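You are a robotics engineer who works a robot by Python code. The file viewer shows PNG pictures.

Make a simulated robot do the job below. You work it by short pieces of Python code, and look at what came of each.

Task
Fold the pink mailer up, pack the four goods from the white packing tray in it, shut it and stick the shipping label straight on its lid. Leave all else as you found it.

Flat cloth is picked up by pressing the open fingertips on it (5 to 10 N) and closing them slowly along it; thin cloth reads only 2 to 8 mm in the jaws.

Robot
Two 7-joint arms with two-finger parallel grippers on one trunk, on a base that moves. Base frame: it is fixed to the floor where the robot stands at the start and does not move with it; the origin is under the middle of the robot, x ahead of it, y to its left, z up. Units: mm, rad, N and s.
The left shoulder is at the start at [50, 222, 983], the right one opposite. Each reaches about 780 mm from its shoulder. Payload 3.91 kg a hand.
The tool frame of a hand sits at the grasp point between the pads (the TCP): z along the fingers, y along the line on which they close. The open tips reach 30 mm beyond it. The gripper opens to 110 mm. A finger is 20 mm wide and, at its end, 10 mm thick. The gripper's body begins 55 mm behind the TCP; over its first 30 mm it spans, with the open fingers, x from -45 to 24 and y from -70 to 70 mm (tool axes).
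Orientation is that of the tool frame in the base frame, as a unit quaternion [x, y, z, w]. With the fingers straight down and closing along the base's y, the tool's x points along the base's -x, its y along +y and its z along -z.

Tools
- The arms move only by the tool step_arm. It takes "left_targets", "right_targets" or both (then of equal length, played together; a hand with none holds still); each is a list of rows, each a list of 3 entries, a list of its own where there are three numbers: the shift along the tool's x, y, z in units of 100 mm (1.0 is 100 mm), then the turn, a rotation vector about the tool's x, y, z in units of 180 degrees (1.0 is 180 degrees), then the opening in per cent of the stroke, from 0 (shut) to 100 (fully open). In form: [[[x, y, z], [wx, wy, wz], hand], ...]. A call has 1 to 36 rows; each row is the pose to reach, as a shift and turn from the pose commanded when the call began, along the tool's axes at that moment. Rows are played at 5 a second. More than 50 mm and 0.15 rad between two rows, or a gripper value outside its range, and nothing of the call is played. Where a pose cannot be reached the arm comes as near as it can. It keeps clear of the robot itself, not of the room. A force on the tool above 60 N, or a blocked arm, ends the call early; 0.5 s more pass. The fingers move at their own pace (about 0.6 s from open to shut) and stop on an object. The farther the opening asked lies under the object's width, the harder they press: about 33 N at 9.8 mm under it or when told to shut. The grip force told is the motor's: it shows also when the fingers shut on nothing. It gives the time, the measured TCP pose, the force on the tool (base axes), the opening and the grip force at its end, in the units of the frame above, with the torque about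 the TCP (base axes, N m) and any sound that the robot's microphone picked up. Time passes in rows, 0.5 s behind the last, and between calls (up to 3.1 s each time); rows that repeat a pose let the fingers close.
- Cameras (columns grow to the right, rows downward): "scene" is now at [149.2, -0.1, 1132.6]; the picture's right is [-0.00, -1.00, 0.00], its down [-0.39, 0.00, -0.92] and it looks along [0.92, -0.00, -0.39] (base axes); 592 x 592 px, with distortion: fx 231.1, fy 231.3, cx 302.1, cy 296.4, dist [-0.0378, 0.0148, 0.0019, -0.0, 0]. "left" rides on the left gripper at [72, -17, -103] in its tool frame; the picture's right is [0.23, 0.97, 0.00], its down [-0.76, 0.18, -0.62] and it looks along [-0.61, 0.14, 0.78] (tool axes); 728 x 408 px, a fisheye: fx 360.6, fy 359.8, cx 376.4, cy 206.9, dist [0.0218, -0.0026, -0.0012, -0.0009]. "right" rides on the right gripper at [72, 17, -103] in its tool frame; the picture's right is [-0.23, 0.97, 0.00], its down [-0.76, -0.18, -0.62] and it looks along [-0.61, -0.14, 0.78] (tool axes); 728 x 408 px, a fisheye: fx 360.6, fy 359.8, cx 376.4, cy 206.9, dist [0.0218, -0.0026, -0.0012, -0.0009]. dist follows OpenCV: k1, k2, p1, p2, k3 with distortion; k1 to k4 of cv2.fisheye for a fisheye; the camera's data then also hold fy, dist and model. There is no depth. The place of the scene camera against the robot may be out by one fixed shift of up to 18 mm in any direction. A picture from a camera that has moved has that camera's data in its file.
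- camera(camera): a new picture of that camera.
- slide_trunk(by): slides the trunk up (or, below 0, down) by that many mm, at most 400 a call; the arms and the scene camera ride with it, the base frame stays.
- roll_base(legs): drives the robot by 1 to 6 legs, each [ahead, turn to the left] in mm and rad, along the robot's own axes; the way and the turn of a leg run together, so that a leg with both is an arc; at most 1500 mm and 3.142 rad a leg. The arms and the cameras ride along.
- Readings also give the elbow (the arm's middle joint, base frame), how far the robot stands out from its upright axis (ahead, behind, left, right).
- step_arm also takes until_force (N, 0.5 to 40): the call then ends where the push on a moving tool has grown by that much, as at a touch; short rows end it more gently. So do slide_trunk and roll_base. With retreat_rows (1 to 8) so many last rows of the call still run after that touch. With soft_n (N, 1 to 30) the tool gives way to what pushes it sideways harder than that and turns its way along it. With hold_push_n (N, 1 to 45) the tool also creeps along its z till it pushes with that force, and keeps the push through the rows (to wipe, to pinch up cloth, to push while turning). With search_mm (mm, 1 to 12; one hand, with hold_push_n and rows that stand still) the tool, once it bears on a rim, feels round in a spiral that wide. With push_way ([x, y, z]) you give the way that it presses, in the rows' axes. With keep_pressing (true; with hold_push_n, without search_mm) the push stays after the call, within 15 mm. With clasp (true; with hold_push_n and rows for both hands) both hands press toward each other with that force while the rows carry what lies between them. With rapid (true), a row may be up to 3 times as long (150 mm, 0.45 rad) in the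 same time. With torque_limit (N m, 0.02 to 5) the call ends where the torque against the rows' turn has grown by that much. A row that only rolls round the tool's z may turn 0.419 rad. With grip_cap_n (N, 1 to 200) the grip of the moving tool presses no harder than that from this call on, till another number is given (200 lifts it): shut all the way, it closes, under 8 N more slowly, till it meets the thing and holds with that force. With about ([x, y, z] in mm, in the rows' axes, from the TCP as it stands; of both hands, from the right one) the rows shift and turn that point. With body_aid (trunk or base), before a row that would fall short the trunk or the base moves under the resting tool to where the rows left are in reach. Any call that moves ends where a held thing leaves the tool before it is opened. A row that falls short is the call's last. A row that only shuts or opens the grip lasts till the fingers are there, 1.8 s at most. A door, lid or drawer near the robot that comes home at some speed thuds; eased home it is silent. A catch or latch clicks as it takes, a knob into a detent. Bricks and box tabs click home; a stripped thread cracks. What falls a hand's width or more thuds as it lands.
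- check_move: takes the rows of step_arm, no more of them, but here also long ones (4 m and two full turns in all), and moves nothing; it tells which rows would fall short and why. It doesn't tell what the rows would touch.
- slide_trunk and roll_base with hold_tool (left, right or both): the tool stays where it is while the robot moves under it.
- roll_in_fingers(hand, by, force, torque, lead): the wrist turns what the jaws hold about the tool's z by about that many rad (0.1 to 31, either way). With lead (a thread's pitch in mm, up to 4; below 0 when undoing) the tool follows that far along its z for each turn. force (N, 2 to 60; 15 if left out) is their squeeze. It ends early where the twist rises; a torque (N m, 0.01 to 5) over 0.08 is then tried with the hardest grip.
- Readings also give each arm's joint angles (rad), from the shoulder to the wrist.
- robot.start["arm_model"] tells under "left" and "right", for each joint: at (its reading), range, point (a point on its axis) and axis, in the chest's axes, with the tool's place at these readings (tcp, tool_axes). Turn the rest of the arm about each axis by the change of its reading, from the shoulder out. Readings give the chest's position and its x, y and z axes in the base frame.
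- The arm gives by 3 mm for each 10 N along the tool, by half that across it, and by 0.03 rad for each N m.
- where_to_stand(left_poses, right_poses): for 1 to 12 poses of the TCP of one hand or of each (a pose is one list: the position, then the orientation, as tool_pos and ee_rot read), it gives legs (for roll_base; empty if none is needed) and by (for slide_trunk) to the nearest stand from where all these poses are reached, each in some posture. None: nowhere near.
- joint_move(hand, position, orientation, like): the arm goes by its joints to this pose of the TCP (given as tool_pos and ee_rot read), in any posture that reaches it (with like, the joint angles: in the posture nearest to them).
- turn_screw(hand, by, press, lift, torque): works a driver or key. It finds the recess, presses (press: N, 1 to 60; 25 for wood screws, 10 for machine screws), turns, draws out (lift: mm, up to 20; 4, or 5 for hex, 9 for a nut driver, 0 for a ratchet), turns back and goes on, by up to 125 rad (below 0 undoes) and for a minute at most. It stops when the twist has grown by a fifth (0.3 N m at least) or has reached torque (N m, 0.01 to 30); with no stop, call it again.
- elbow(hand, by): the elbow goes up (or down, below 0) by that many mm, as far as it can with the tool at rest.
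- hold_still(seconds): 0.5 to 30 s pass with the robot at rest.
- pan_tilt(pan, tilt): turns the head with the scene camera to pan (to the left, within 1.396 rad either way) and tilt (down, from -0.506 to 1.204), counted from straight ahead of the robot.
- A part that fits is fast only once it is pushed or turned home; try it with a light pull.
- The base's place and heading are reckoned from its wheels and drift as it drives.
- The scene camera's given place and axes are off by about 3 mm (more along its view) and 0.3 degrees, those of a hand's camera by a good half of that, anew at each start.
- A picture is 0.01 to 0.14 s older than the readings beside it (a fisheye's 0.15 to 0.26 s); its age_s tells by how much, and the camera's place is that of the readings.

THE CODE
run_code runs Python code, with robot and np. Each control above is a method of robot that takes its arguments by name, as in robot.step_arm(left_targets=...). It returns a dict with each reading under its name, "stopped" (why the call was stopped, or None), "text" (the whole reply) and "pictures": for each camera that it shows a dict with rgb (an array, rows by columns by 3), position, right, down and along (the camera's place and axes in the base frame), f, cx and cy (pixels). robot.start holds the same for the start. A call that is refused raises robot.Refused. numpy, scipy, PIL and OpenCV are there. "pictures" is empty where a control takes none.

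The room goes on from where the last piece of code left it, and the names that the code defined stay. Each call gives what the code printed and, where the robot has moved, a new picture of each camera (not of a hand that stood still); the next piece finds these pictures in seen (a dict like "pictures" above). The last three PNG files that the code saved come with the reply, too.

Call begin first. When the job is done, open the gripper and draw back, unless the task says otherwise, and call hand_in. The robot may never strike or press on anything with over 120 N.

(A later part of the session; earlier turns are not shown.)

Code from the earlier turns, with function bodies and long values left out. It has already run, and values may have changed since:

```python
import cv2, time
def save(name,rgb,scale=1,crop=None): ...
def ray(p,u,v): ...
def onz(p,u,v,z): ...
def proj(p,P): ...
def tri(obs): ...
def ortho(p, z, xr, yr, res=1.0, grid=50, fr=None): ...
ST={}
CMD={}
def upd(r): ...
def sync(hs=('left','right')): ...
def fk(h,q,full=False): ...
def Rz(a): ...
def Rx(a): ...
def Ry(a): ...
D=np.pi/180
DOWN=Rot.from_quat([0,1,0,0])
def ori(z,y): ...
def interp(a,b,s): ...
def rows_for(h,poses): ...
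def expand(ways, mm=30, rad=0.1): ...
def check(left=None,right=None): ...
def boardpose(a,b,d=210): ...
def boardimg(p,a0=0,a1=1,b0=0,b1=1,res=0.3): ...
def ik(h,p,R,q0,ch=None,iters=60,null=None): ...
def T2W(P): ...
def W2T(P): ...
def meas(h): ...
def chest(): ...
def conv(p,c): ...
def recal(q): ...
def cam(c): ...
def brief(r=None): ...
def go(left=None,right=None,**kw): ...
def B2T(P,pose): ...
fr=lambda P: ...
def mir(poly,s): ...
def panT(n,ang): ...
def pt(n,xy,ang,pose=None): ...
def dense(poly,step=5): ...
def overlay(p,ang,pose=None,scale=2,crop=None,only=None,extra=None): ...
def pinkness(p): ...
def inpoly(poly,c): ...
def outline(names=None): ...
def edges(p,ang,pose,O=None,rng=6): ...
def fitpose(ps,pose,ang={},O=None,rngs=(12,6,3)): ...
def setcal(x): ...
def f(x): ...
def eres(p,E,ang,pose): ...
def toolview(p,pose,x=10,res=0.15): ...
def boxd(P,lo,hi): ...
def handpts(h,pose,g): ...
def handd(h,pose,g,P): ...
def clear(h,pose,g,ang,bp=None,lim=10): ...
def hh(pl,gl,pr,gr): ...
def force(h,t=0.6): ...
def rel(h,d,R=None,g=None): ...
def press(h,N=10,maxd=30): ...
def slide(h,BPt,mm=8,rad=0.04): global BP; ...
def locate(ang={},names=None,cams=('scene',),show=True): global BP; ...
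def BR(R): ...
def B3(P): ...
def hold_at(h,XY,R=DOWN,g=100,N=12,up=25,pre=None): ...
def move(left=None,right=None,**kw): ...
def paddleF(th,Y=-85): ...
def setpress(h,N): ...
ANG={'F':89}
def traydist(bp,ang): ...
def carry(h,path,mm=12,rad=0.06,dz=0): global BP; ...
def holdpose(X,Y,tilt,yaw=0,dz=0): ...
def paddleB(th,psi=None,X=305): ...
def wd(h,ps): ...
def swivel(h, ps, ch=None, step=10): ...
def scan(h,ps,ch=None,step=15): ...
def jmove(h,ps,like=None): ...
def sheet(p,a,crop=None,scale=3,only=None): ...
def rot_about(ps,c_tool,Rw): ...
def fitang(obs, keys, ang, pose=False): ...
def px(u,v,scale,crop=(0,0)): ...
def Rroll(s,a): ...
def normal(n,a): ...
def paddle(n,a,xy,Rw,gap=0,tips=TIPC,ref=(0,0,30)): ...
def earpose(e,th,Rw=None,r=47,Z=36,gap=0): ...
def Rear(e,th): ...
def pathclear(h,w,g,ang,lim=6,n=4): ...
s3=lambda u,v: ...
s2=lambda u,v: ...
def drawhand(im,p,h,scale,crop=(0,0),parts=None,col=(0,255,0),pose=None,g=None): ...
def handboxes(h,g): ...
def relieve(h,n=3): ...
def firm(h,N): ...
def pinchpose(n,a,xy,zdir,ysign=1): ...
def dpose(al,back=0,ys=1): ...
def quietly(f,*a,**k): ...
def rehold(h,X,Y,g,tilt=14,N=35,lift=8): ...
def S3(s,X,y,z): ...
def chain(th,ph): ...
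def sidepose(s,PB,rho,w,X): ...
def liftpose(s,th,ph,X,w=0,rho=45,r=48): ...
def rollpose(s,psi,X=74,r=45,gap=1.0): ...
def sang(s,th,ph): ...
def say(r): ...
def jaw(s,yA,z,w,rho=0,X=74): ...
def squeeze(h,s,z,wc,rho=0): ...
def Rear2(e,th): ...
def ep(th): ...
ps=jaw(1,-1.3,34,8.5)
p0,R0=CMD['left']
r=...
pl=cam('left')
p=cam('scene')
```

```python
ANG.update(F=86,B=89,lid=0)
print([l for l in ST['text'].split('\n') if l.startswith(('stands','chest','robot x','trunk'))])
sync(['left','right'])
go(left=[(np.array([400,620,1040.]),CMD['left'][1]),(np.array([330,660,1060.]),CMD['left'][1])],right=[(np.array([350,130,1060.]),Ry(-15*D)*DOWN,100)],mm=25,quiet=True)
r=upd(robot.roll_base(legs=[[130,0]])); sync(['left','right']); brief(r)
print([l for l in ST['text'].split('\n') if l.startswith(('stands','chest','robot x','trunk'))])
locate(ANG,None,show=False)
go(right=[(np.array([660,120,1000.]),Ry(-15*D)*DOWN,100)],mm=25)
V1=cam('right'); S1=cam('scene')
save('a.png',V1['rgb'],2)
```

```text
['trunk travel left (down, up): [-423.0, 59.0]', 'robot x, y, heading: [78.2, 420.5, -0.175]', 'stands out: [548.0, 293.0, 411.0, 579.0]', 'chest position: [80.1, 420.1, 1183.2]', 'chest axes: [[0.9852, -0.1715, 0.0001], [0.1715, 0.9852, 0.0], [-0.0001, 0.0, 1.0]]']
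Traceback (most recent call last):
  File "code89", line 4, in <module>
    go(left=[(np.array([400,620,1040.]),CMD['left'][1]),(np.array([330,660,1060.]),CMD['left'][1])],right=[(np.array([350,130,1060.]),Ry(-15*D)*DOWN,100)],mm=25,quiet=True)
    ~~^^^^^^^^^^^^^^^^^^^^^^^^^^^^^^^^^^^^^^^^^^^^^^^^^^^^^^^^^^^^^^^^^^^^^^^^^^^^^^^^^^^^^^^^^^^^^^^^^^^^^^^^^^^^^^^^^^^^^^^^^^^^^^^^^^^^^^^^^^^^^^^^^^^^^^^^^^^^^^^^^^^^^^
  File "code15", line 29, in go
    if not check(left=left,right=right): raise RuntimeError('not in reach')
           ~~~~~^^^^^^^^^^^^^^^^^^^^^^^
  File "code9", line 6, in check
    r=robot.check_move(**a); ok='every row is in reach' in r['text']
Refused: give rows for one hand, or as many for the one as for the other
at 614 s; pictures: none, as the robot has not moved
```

```python
go(left=[(np.array([400,620,1040.]),CMD['left'][1]),(np.array([330,660,1060.]),CMD['left'][1])],mm=25,quiet=True)
go(right=[(np.array([350,130,1060.]),Ry(-15*D)*DOWN,100)],mm=25,quiet=True)
r=upd(robot.roll_base(legs=[[130,0]])); sync(['left','right']); brief(r)
print([l for l in ST['text'].split('\n') if l.startswith(('stands','chest','robot x','trunk'))])
locate(ANG,None,show=False)
go(right=[(np.array([660,120,1000.]),Ry(-15*D)*DOWN,100)],mm=25)
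V1=cam('right'); S1=cam('scene')
save('a.png',V1['rgb'],2)
```

```text
t=622.2 stopped=stopped in leg 1: the robot was blocked (the scanner: something stands in the base's way); the commanded pose is now the measured one
  l p=[444.8, 661.9, 1059.3] F=[0.0, -0.2, 0.5] T=[0.01, 0.0, -0.02] w=34.6 gf=0.2 q=[2.23, 1.06, -2.06, 2.23, 1.88, -1.47, 1.07]
  r p=[463.9, 130.3, 1061.0] F=[-0.7, 0.9, 0.2] T=[0.02, 0.0, 0.01] w=109.9 gf=0.0 q=[1.38, 1.43, -1.11, 2.34, 1.53, -1.63, 0.91]
  >>stops so far: 1
  >>stopped in leg 1: the robot was blocked (the scanner: something stands in the base's way); the commanded pose is now the measured one
['trunk travel left (down, up): [-424.0, 59.0]', 'robot x, y, heading: [191.8, 396.3, -0.178]', 'stands out: [382.0, 293.0, 539.0, 579.0]', 'chest position: [191.8, 399.7, 1181.4]', 'chest axes: [[0.9851, -0.1718, 0.0], [0.1718, 0.9851, 0.0], [0.0, 0.0, 1.0]]']
pose (array([424.415, 448.508,   0.008]), 132, 1.5438686513095154)
t=624.7 stopped=None
  l p=[444.8, 661.9, 1059.3] F=[-0.3, 0.0, -0.1] T=[0.01, -0.02, -0.02] w=34.6 gf=0.0 q=[2.22, 1.06, -2.06, 2.23, 1.88, -1.47, 1.07]
  r p=[659.2, 121.2, 997.8] F=[-0.0, 0.6, -0.6] T=[0.01, 0.01, -0.05] w=109.9 gf=0.1 q=[1.32, 0.93, -1.22, 1.52, 1.27, -1.5, 0.57]
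  >>stops so far: 1
at 625 s; pictures: scene, right, left, a.png
```

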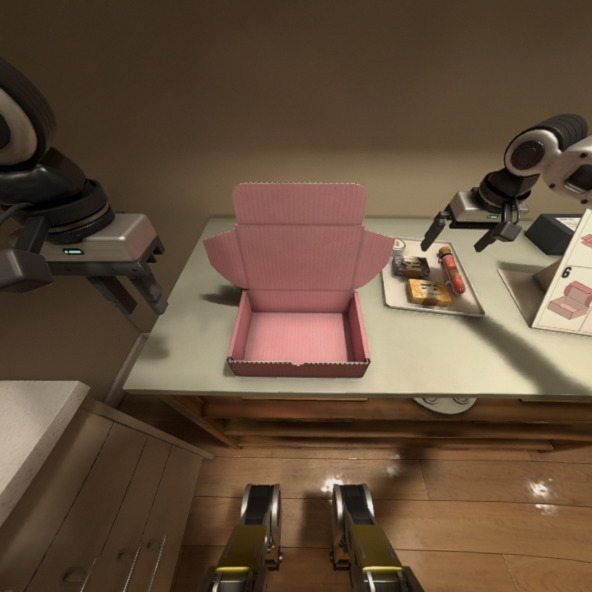

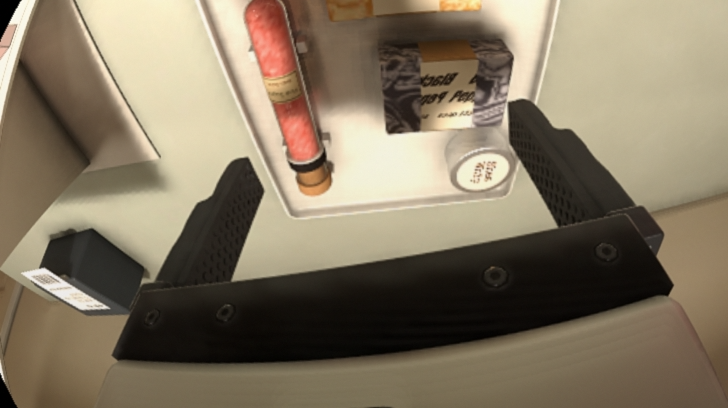

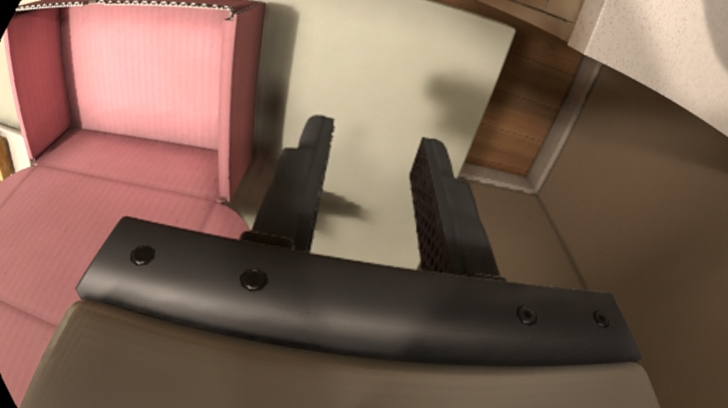

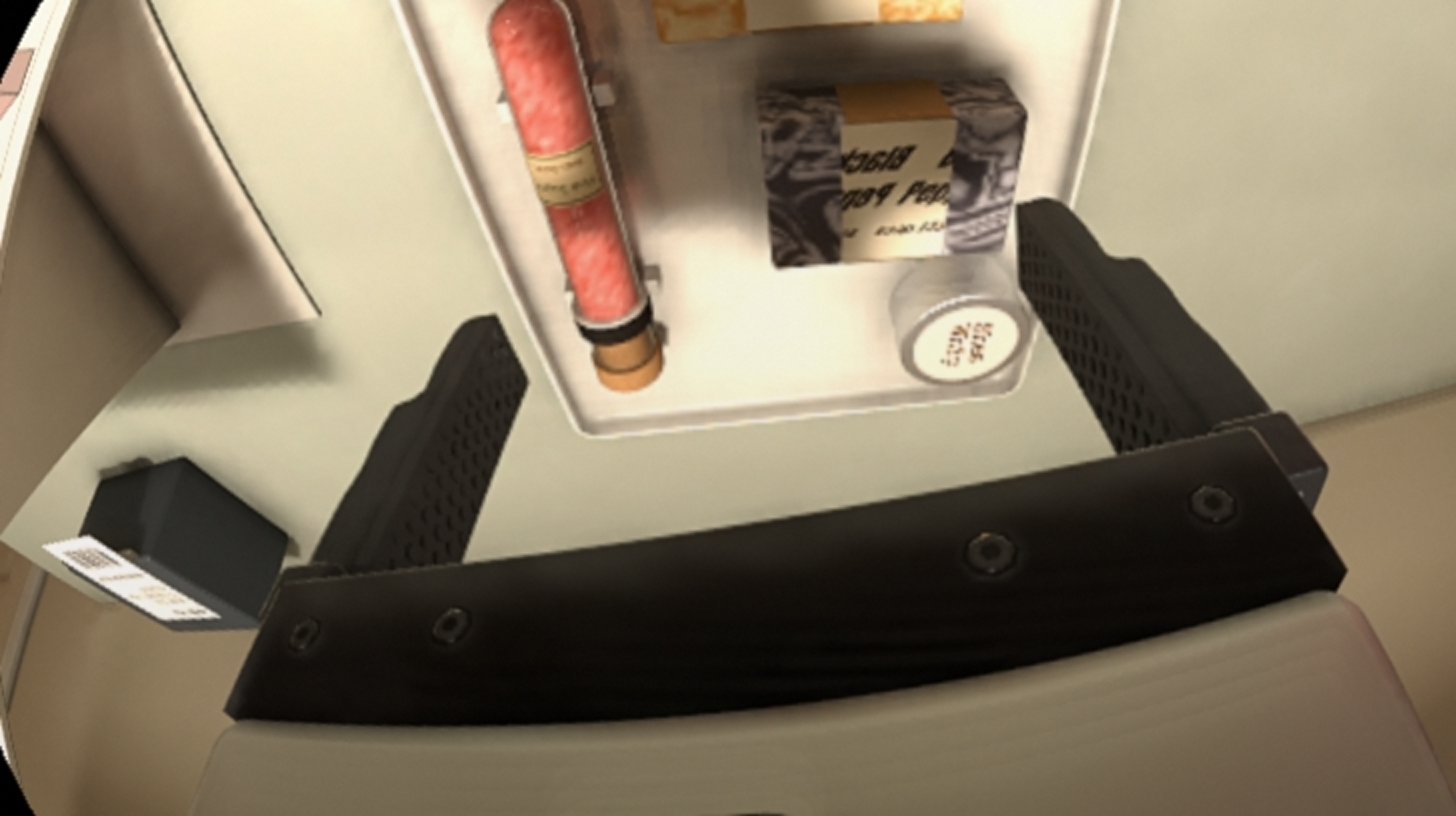

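```python
go(right=[(np.array([590,150,990.]),Ry(-10*D)*DOWN,100)],mm=25,quiet=True); force('right',0.5); V2=cam('right')
go(right=[(np.array([720,110,985.]),Ry(-28*D)*DOWN,100)],mm=25,quiet=True); force('right',0.5); V3=cam('right')
save('a.png',V2['rgb'],2); save('b.png',V3['rgb'],2)
```

```text
at 628 s; pictures: scene, right, a.png, b.png
```

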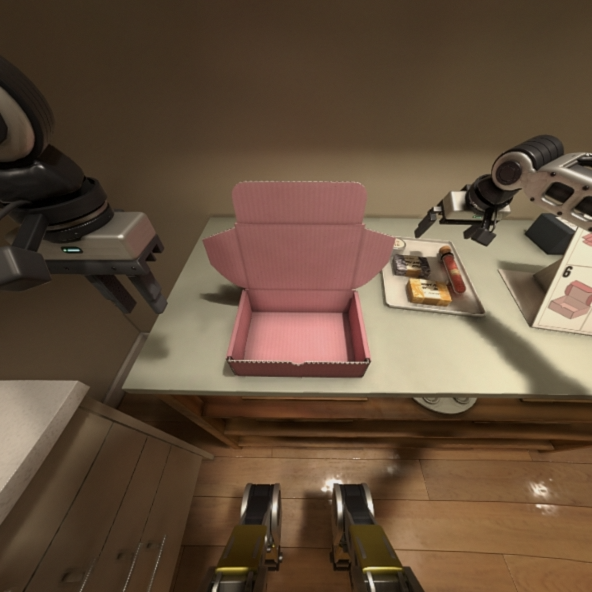

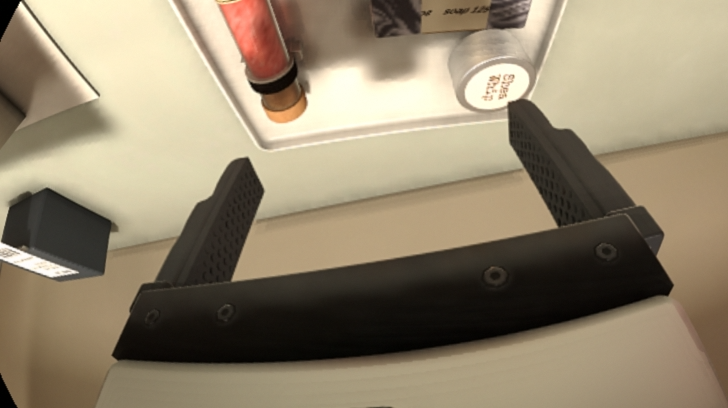

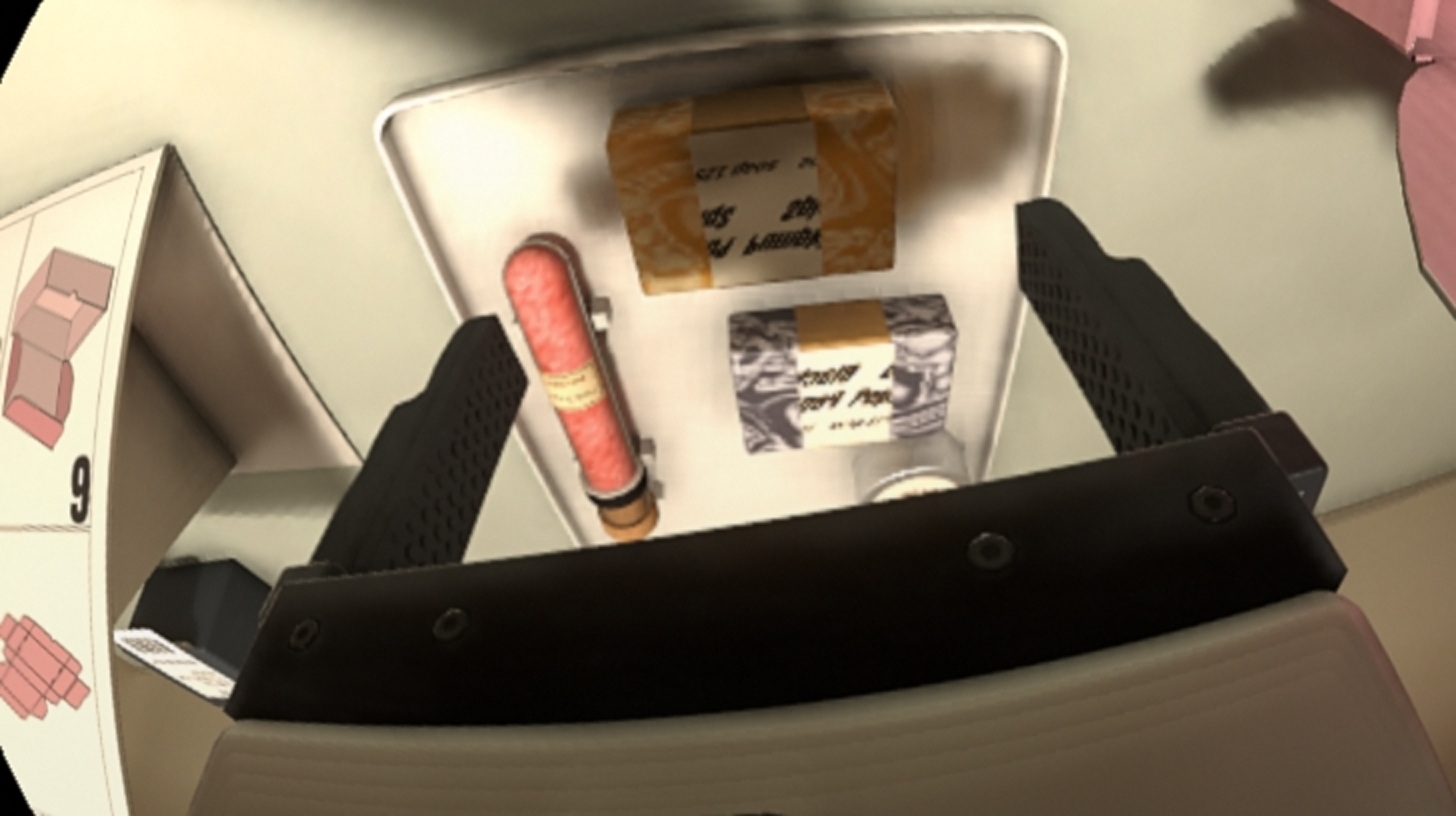

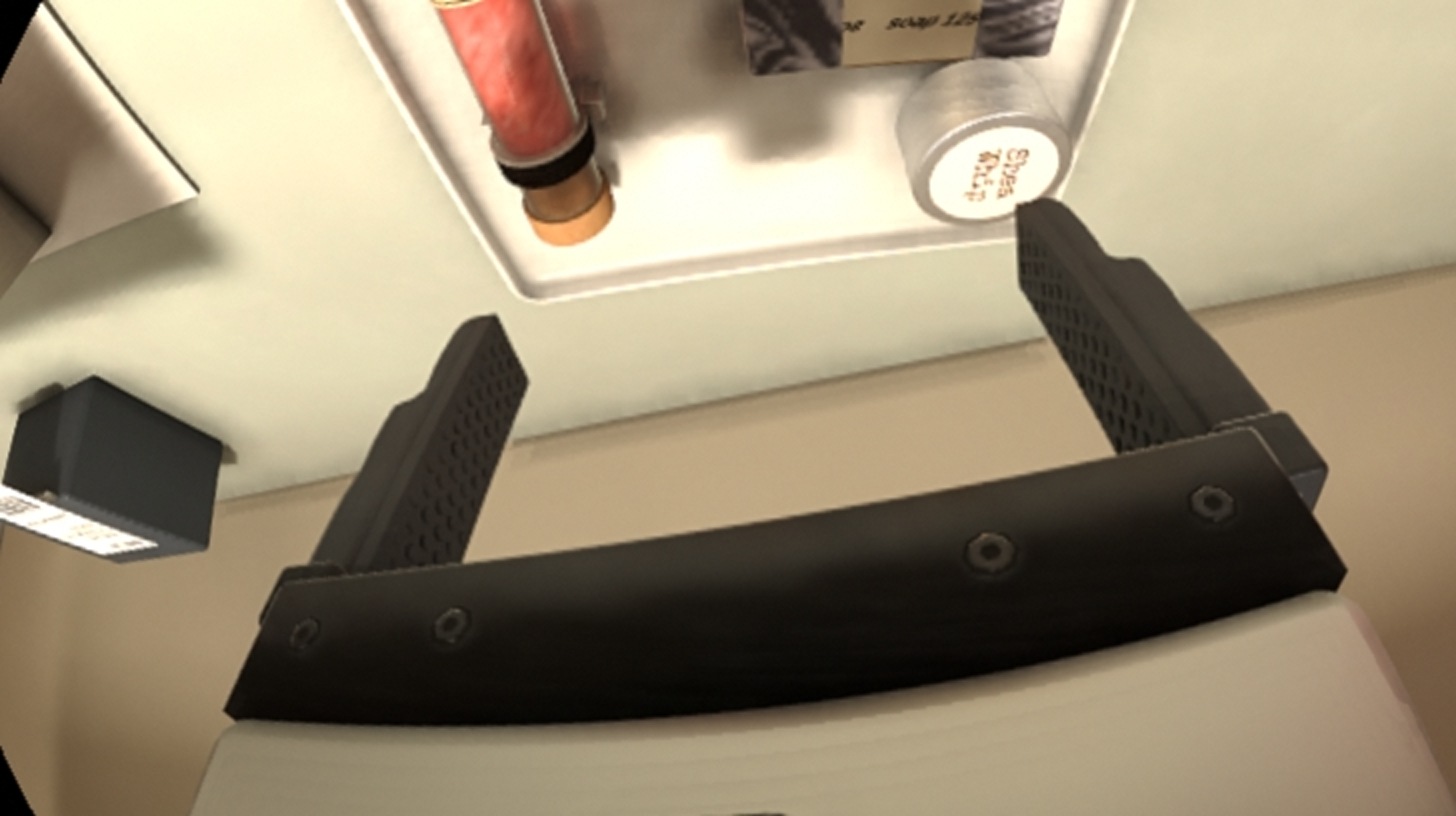

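```python
def t2(*obs):
    X,e=tri([(p,(u-0.5)/2,(v-0.5)/2) for p,u,v in obs]); return X.round(1),e
print('dark far R',t2((V1,774,268),(V2,748,454),(V3,752,75)))
print('dark far L',t2((V1,1005,249),(V3,1050,53)))
print('dark near L',t2((V1,1026,111),(V2,958,329)))
print('dark near R',t2((V1,760,122),(V2,730,349)))
print('yel far R',t2((V1,661,42),(V2,646,295)))
print('yel far L',t2((V1,962,20),(V2,894,267)))
print('tin',t2((V1,966,342),(V3,995,172)))
print('tube band',t2((V1,566,178),(V2,575,388)))
print('tube ring',t2((V1,616,334),(V2,617,503),(V3,545,177)))
print('tube end',t2((V1,630,389),(V2,628,540),(V3,570,243)))
print('tray far R',t2((V1,586,434),(V3,528,298)))
print('label front L',t2((V1,91,535),(V2,150,629)))
print('label back L',t2((V1,220,618),(V3,158,545)))
ims=[ortho(V2,890,(540,880),(-10,270),0.5,grid=20),ortho(V1,890,(540,880),(-10,270),0.5,grid=20)]
save('a.png',np.hstack(ims))
```

```text
dark far R (array([730.1, 119.7, 891.1]), [1.1, 0.3, 1.0])
dark far L (array([739. , 199.8, 893.2]), [0.1, 0.1])
dark near L (array([690.9, 210.4, 882.5]), [0.4, 0.3])
dark near R (array([674.7, 127.1, 886.8]), [0.1, 0.0])
yel far R (array([640.5, 107.4, 889.8]), [0.0, 0.0])
yel far L (array([654.1, 189.6, 885.7]), [0.8, 0.7])
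tin (array([774. , 182.8, 902.7]), [0.1, 0.2])
tube band (array([675.4,  65.8, 889.2]), [0.8, 0.6])
tube ring (array([740.1,  58.3, 897.1]), [1.4, 0.2, 1.6])
tube end (array([770.6,  52. , 897. ]), [0.6, 0.5, 1.3])
tray far R (array([870.9, -17. , 835.9]), [0.3, 0.4])
label front L (array([ 736.7, -256.7,  943.5]), [0.1, 0.1])
label back L (array([ 899. , -338. ,  919.3]), [0.9, 0.9])
at 628 s; pictures: a.png
```

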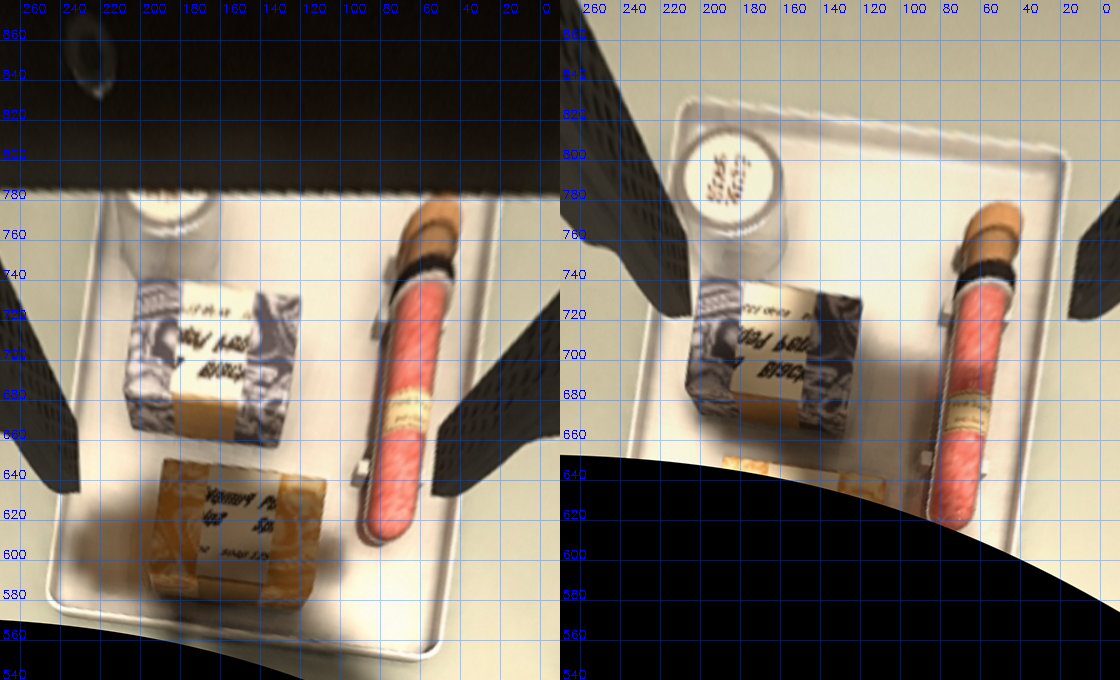

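```python
Rt=Rz(-0.15)*DOWN
print(check(right=[(np.array([690,63,990.]),Rt,50),(np.array([690,63,896.]),Rt,50)]))
go(right=[(np.array([700,63,975.]),Rt,50)],mm=20); force('right',0.5); V4=cam('right')
ims=[ortho(V,877,(590,800),(10,130),0.3,grid=20) for V in (V1,V2,V4)]
save('a.png',np.hstack(ims))
```

```text
True
t=630.1 stopped=None
  l p=[444.8, 661.9, 1059.4] F=[0.3, 0.6, -0.6] T=[0.03, -0.03, 0.0] w=34.6 gf=0.1 q=[2.23, 1.06, -2.06, 2.23, 1.88, -1.47, 1.07]
  r p=[699.4, 64.3, 974.8] F=[0.1, 0.5, -0.1] T=[0.05, 0.02, 0.02] w=54.9 gf=0.1 q=[1.4, 0.67, -1.23, 0.83, 1.32, -1.65, 0.3]
  >>stops so far: 1
at 631 s; pictures: scene, right, a.png
```

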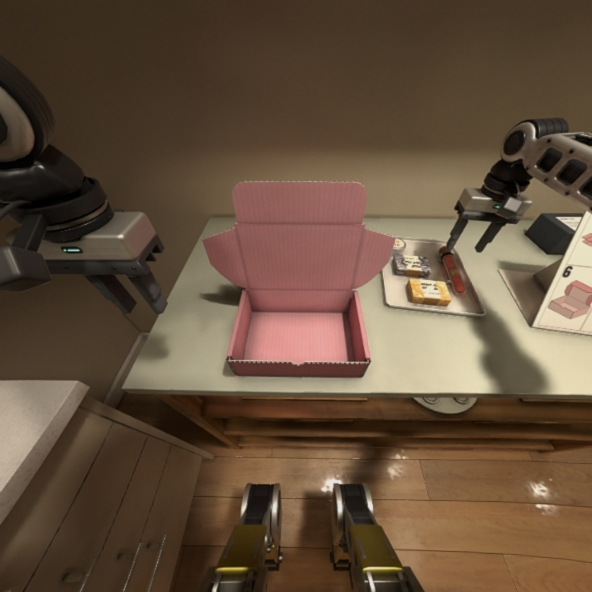

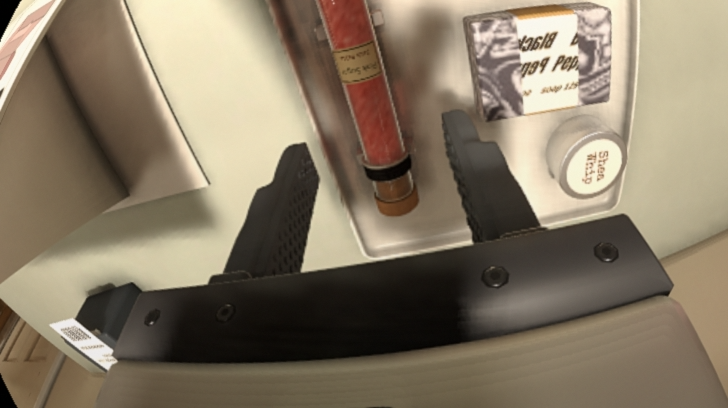

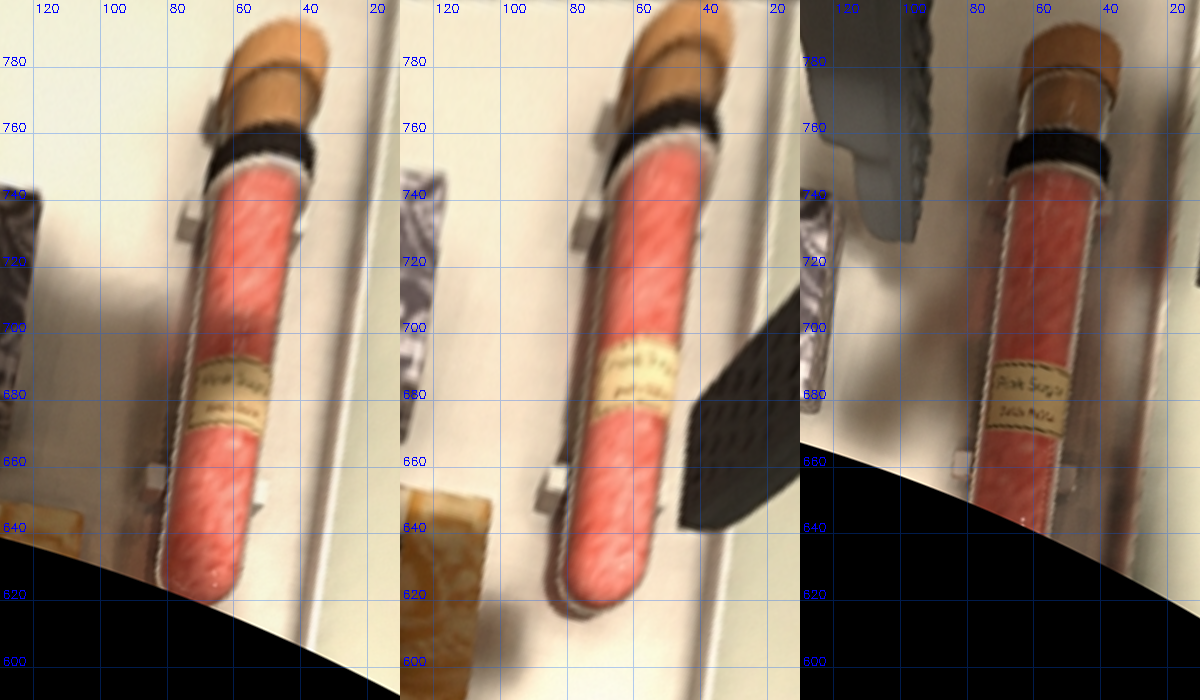

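```python
def tubeplace(X,Y,z,tilt,sg,off=21):
    R=BR(Ry(-tilt*D)*Rz(sg*90*D)*DOWN); return B3(np.array([X,Y,z]))-R.apply([0,0,off]),R
for sg in (1,-1):
    q=tubeplace(116,0,16,25,sg); print(sg,q[0].round(1),clear('right',q,35,ANG,lim=15))
    hi=tubeplace(70,0,120,0,sg)
    print(check(right=[(np.array([690,60,1000.]),Rt),(np.array([500,130,1010.]),Rz(sg*0.7)*DOWN),(np.array([480,250,1010.]),Rz(sg*1.57)*DOWN),hi,q]))
Rt=Rz(-0.12)*DOWN
go(right=[(np.array([696.6,58.6,930.]),Rt,45/1.1)],mm=15,quiet=True)
r=go(right=[(np.array([696.6,58.6,899.]),Rt,45/1.1)],mm=5,until_force=4)
```

```text
1 [531.5 449.3 896. ] ['base/tip+:-3', 'B/tip-:3', 'lid/body:11', 'table:-3']
True
-1 [531.5 449.3 896. ] ['base/tip-:-3', 'B/tip+:3', 'lid/body:11', 'table:-3']
True
t=633.5 stopped=None
  l p=[444.9, 662.0, 1059.3] F=[-0.0, 0.1, 0.4] T=[0.02, 0.05, -0.01] w=34.6 gf=0.0 q=[2.23, 1.06, -2.05, 2.23, 1.89, -1.48, 1.07]
  r p=[695.7, 58.3, 898.0] F=[0.2, 0.7, 0.2] T=[0.0, -0.01, 0.0] w=45.1 gf=0.1 q=[1.29, 0.66, -1.28, 0.78, 1.34, -1.49, 0.24]
  >>stops so far: 1
at 634 s; pictures: scene, right
```

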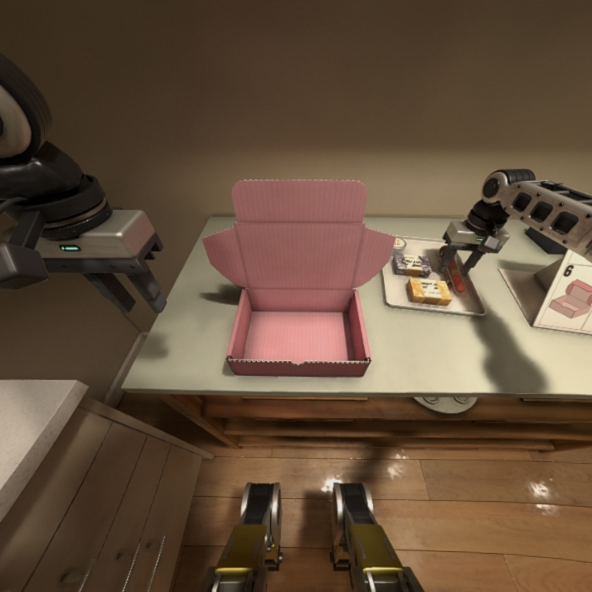

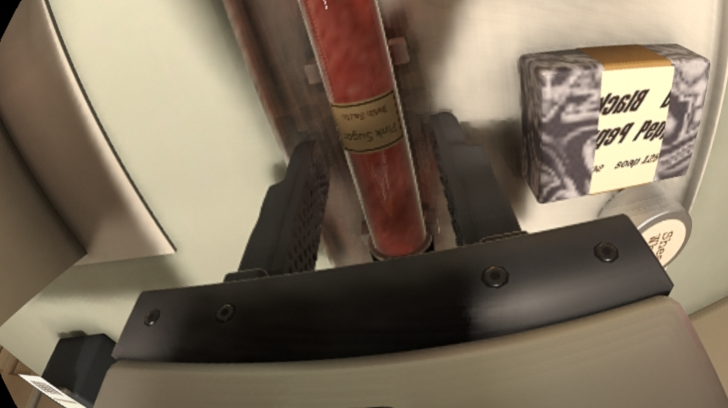

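```python
p0,R0=CMD['right']
r=go(right=[(p0,R0,0)]*3,grip_cap_n=15,quiet=True); print(say(r),force('right',0.6),ST['right_grip_width'],ST['right_gripper_force'])
V5=cam('right')
r=go(right=[(p0+[0,0,25],R0,0)],mm=5,quiet=True); print(say(r),force('right',0.6),ST['right_grip_width'],W2T(ST['right_wrist_torque']))
V6=cam('right'); pm,Rm=meas('right')
ims=[]
for off in (16,20,24):
    pts=np.array([pm+Rm.apply([x,y,off]) for x in np.linspace(-80,80,33) for y in (-12.5,12.5)])
    im=cv2.resize(V6['rgb'],None,fx=2,fy=2,interpolation=cv2.INTER_CUBIC)
    for u,v in (proj(V6,pts)+0.5)*2-0.5: cv2.circle(im,(int(u),int(v)),2,(0,255,0),-1)
    ims.append(im[:600,550:950])
save('a.png',np.hstack(ims))
```

```text
['stops so far: 1'] [0.295 0.056 0.5  ] 24.2 12.9
['stops so far: 1'] [-0.51   0.004 -1.4  ] 24.2 [ 0.027 -0.036  0.02 ]
at 638 s; pictures: scene, right, a.png
```

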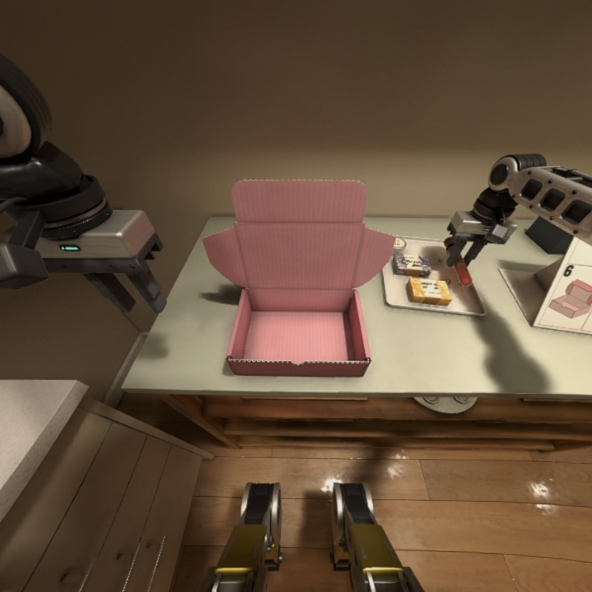

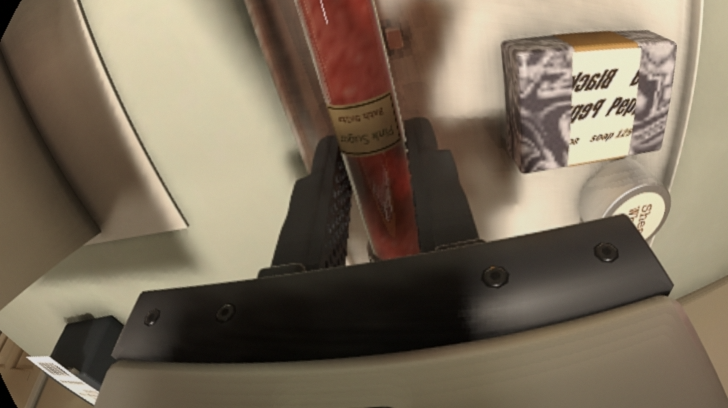

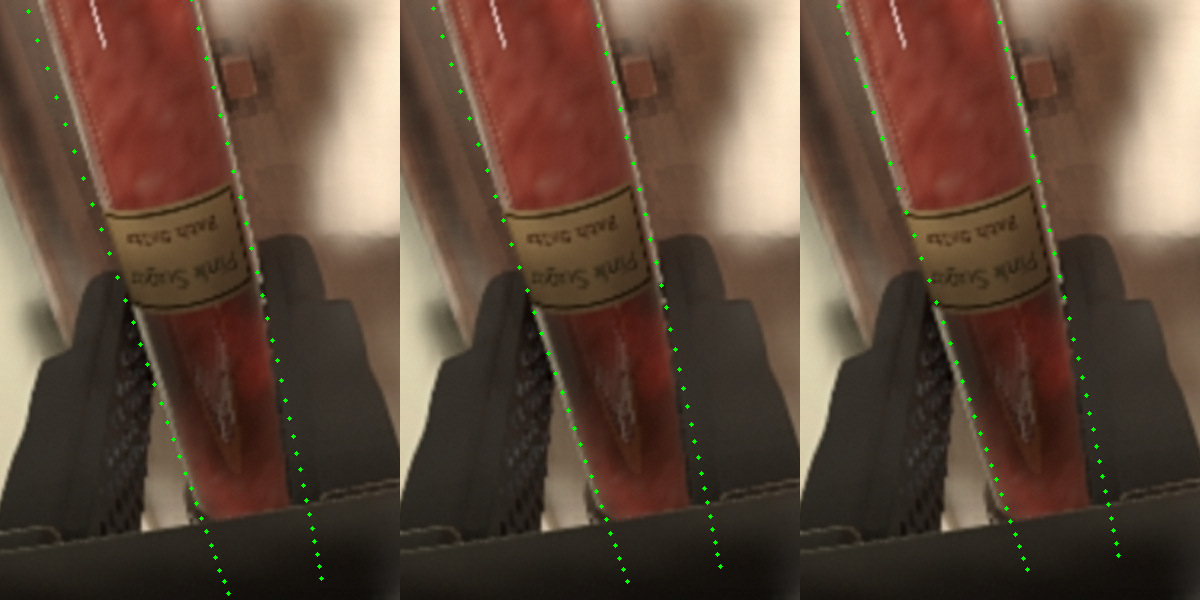

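```python
hi=tubeplace(70,-5,115,15,1,23); mid=tubeplace(112,-5,70,22,1,23); lo=tubeplace(113,-5,26,22,1,23)
for q in (hi,mid,lo): print(clear('right',q,26,ANG,lim=15))
go(right=[(np.array([690,60,1000.]),CMD['right'][1]),(np.array([520,120,1010.]),Rz(0.7)*DOWN),(np.array([470,250,1010.]),hi[1]),hi],mm=22,rad=0.1,quiet=True)
r=go(right=[mid,lo],mm=8,until_force=3)
```

```text
[]
['B/tip-:13', 'lid/body:11']
['base/tip+:11', 'B/tip-:11', 'lid/body:10', 'table:12']
t=649.5 stopped=None
  l p=[444.9, 662.0, 1059.3] F=[-0.5, -0.1, 0.6] T=[0.01, -0.04, 0.04] w=34.6 gf=0.0 q=[2.24, 1.05, -2.06, 2.23, 1.9, -1.48, 1.06]
  r p=[528.4, 444.0, 908.9] F=[-0.3, 0.0, -0.8] T=[-0.02, 0.04, 0.01] w=24.2 gf=13.1 q=[1.31, 0.25, -1.62, 1.84, 0.92, -1.55, 0.05]
  >>stops so far: 1
at 649 s; pictures: scene, right
```

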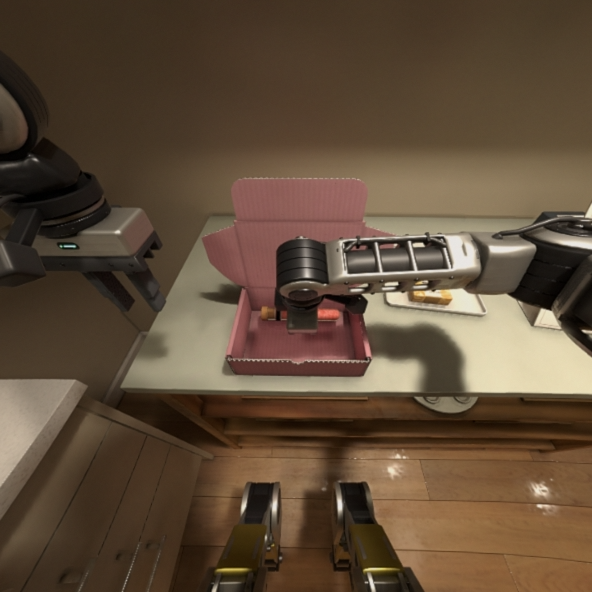

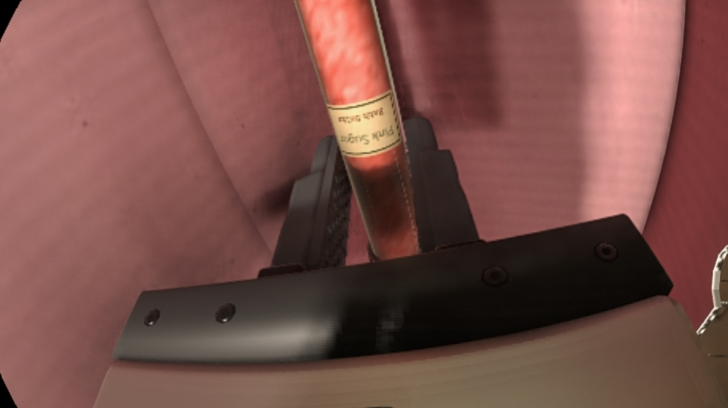

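```python
lo2=tubeplace(115,-5,10,22,1,23)
r=go(right=[lo2],mm=1.5,until_force=2,quiet=True); print(meas('right')[0],force('right',0.5))
sync(['right']); p0,R0=CMD['right']
r=go(right=[(p0+[0,0,0.5],R0,27/1.1)]*2+[(p0+[0,0,1.5],R0,30/1.1)]*2+[(p0+[0,0,2],R0,32/1.1)]*2,quiet=True); print(say(r),force('right',0.5))
r=go(right=[(p0+R0.apply([0,0,-30])+[0,0,2],R0),(p0+R0.apply([0,0,-120]),R0)],mm=8,quiet=True)
go(right=[(np.array([460,250,1020.]),R0)],mm=25)
```

```text
t=651.7 stopped=stopped in row 9 (right hand): the force on the tool changed by as much as was asked; the commanded pose now lies on the row's line, as far along as the tool got
  l p=[444.8, 661.9, 1059.3] F=[-1.0, -0.9, -0.1] T=[0.0, -0.01, 0.02] w=34.6 gf=0.0 q=[2.24, 1.05, -2.06, 2.23, 1.9, -1.48, 1.06]
  r p=[530.8, 445.5, 898.7] F=[0.7, 0.1, 0.8] T=[-0.01, 0.02, 0.0] w=24.2 gf=12.6 q=[1.3, 0.25, -1.63, 1.82, 0.9, -1.53, 0.05]
  >>stops so far: 1
[530.762 445.45  898.7  ] [-0.562  0.809  0.9  ]
['stops so far: 1'] [-1.59  -0.202  0.5  ]
t=659.8 stopped=None
  l p=[444.7, 662.0, 1059.4] F=[0.5, 0.6, 0.3] T=[0.0, 0.0, -0.06] w=34.6 gf=0.0 q=[2.24, 1.05, -2.05, 2.22, 1.9, -1.48, 1.06]
  r p=[459.4, 249.0, 1020.2] F=[0.2, -0.6, -0.4] T=[-0.02, -0.0, 0.0] w=31.5 gf=0.1 q=[1.51, 1.03, -1.41, 2.49, 1.26, -1.62, -0.12]
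  >>stops so far: 1
at 660 s; pictures: scene, right
```

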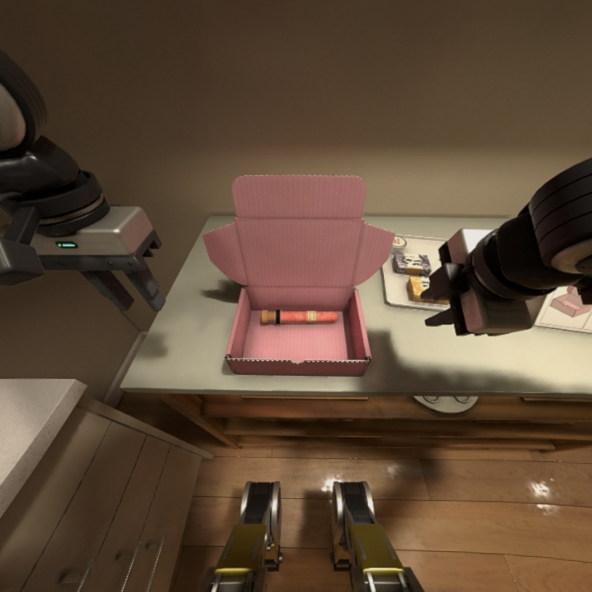

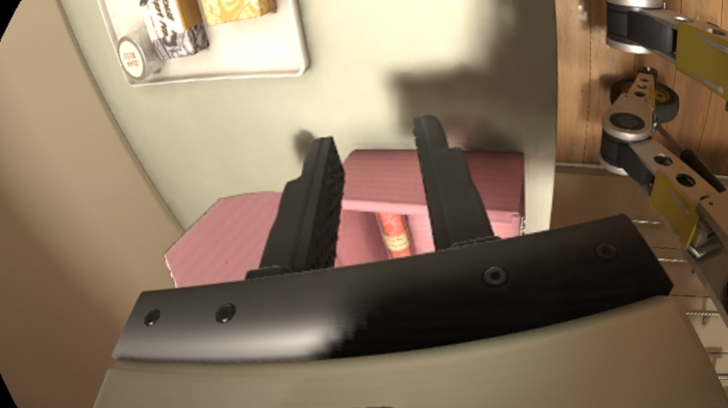

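```python
Rs=Rz(np.pi/2-0.125)*DOWN
print(check(right=[(np.array([520,150,1010.]),Rs,70/1.1),(np.array([620,151,960.]),Rs,70/1.1),(np.array([620,151,897.]),Rs,70/1.1)]))
go(right=[(np.array([500,150,1010.]),Rs,70/1.1),(np.array([620,151,960.]),Rs,70/1.1)],mm=22); force('right',0.5); V7=cam('right')
ims=[ortho(V,889,(560,830),(80,250),0.35,grid=20) for V in (V2,V7)]
save('a.png',np.hstack(ims))
S=cam('scene'); save('b.png',ortho(S,876,(400,600),(320,580),0.35,grid=20))
```

```text
True
t=662.5 stopped=None
  l p=[444.9, 662.0, 1059.4] F=[-0.1, 1.2, 0.4] T=[0.02, 0.02, 0.02] w=34.6 gf=0.1 q=[2.23, 1.05, -2.06, 2.23, 1.88, -1.47, 1.07]
  r p=[619.4, 149.9, 960.1] F=[-0.5, -0.6, -0.1] T=[-0.02, -0.01, 0.02] w=69.5 gf=0.1 q=[1.39, 0.87, -1.41, 1.49, 1.46, -1.58, -0.82]
  >>stops so far: 1
at 663 s; pictures: scene, right, a.png, b.png
```

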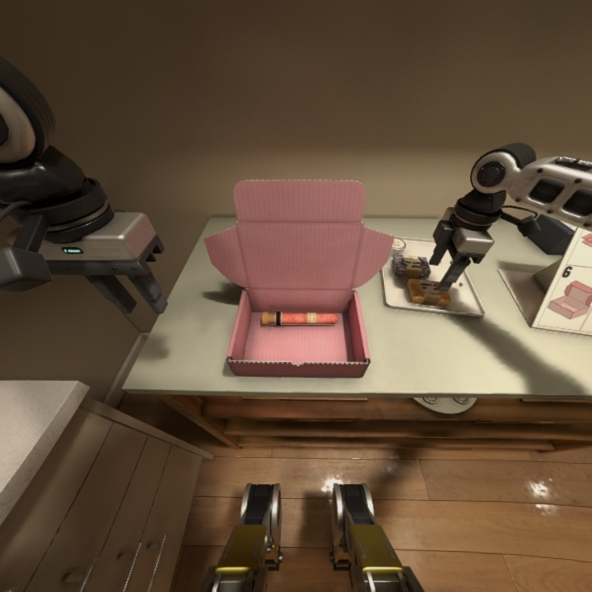

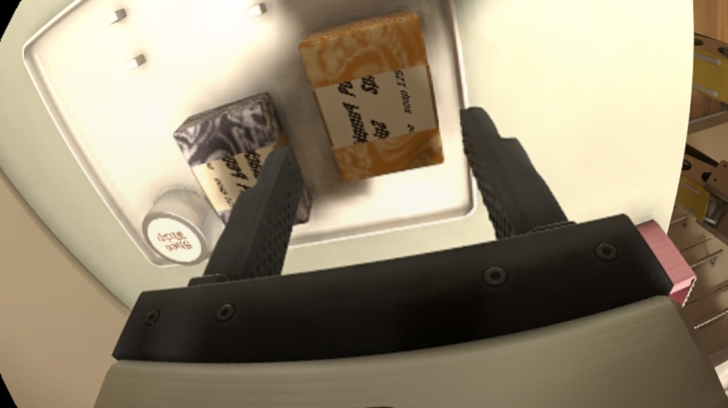

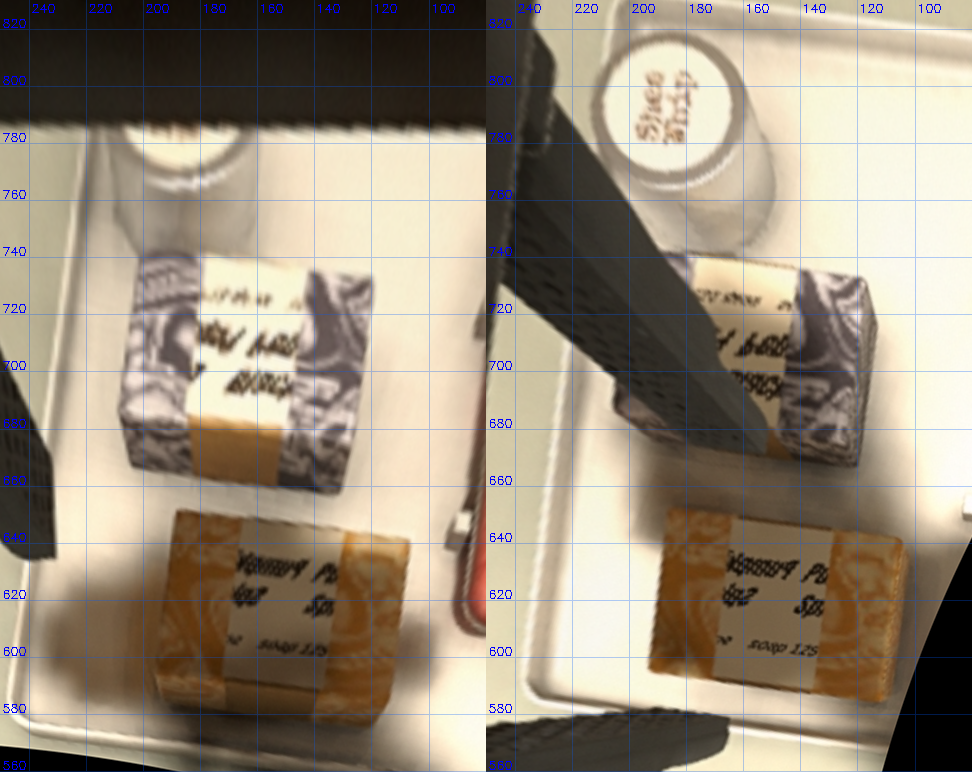

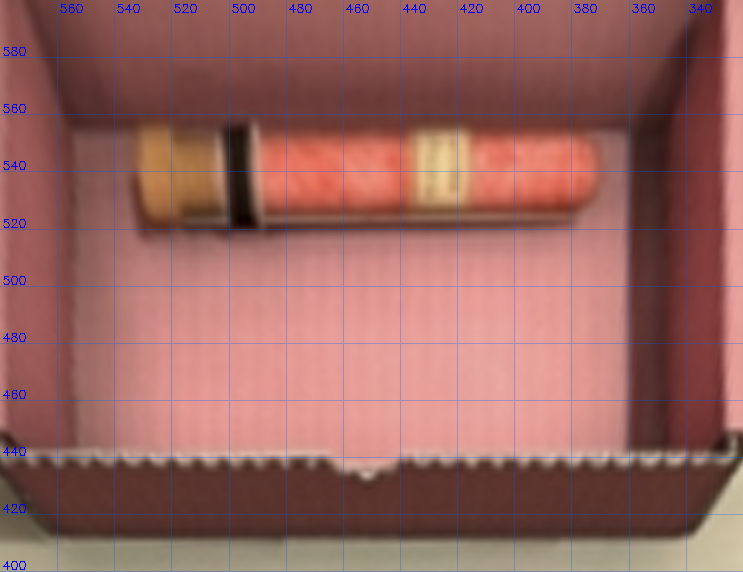

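```python
P=np.array([619.3,151,898.5])
go(right=[(P+[0,0,28],Rs,67/1.1)],mm=15,quiet=True)
r=go(right=[(P,Rs,67/1.1)],mm=5,until_force=4,quiet=True)
assert not r['stopped']
r=go(right=[(P,Rs,0)]*3,grip_cap_n=15,quiet=True); print(say(r),force('right',0.6),ST['right_grip_width'],ST['right_gripper_force'])
r=go(right=[(P+[0,0,40],Rs,0)],mm=6,quiet=True); print(say(r),force('right',0.6),ST['right_grip_width'],W2T(ST['right_wrist_torque']))
```

```text
['stops so far: 1'] [ 0.337  0.37  -0.8  ] 59.9 12.9
['stops so far: 1'] [ 0.023  0.412 -1.3  ] 59.9 [0.037 0.017 0.   ]
at 670 s; pictures: scene, right
```

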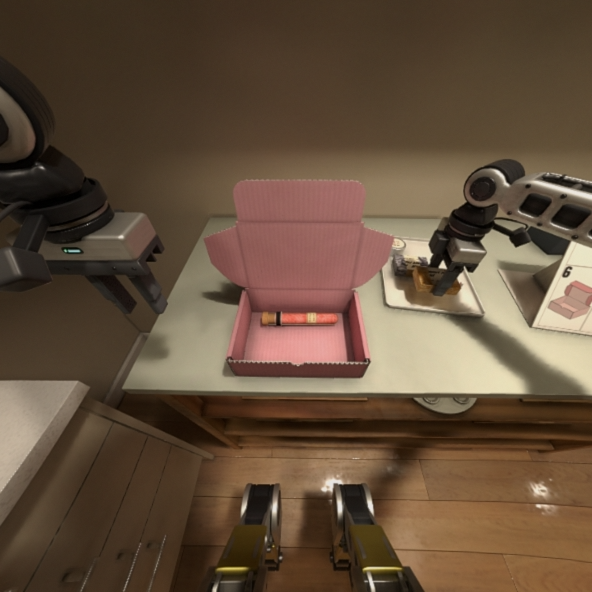

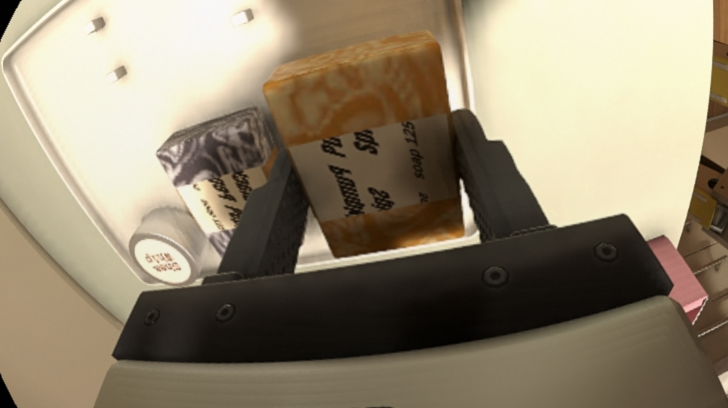

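```python
def boxpts(c,yaw,L,W,z0,z1):
    cs=np.array([[L/2,W/2],[L/2,-W/2],[-L/2,-W/2],[-L/2,W/2]]); out=[]
    for i in range(4):
        a,b=cs[i],cs[(i+1)%4]
        for z in (z0,z1): out+= [np.r_[a+(b-a)*s,z] for s in np.linspace(0,1,20)]
        out+=[np.r_[a,z] for z in np.linspace(z0,z1,8)]
    return Rz(yaw).apply(np.array(out))+[c[0],c[1],0]
def dots(V,pts,scale=2,crop=None,col=(0,255,0)):
    im=cv2.resize(np.ascontiguousarray(V['rgb']),None,fx=scale,fy=scale,interpolation=cv2.INTER_CUBIC)
    for u,v in (proj(V,pts)+0.5)*scale-0.5:
        if abs(u)<1e4 and abs(v)<1e4: cv2.circle(im,(int(u*8),int(v*8)),10,col,-1,cv2.LINE_AA,3)
    if crop is not None: im=im[crop[1]*scale:crop[3]*scale,crop[0]*scale:crop[2]*scale]
    return im
V8=cam('right'); ya=np.pi/2-0.125
a=dots(V8,boxpts((618.6,150),ya,83,60,861+40,886+40),2,(130,0,520,290))
b=dots(V7,np.vstack([boxpts((618.6,150),ya,83,60,861,886),boxpts((710,163),ya,83,60,861,886)]),2,(130,0,520,290))
c=dots(V2,np.vstack([boxpts((618.6,150),ya,83,60,861,886),boxpts((710,163),ya,83,60,861,886)]),2,(130,0,520,290))
d=dots(V4,np.vstack([boxpts((710,163),ya,83,60,861,886)]),2,(300,0,690,290))
save('a.png',np.vstack([np.hstack([a,b]),np.hstack([c,d])]))
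```

```text
at 670 s; pictures: a.png
```

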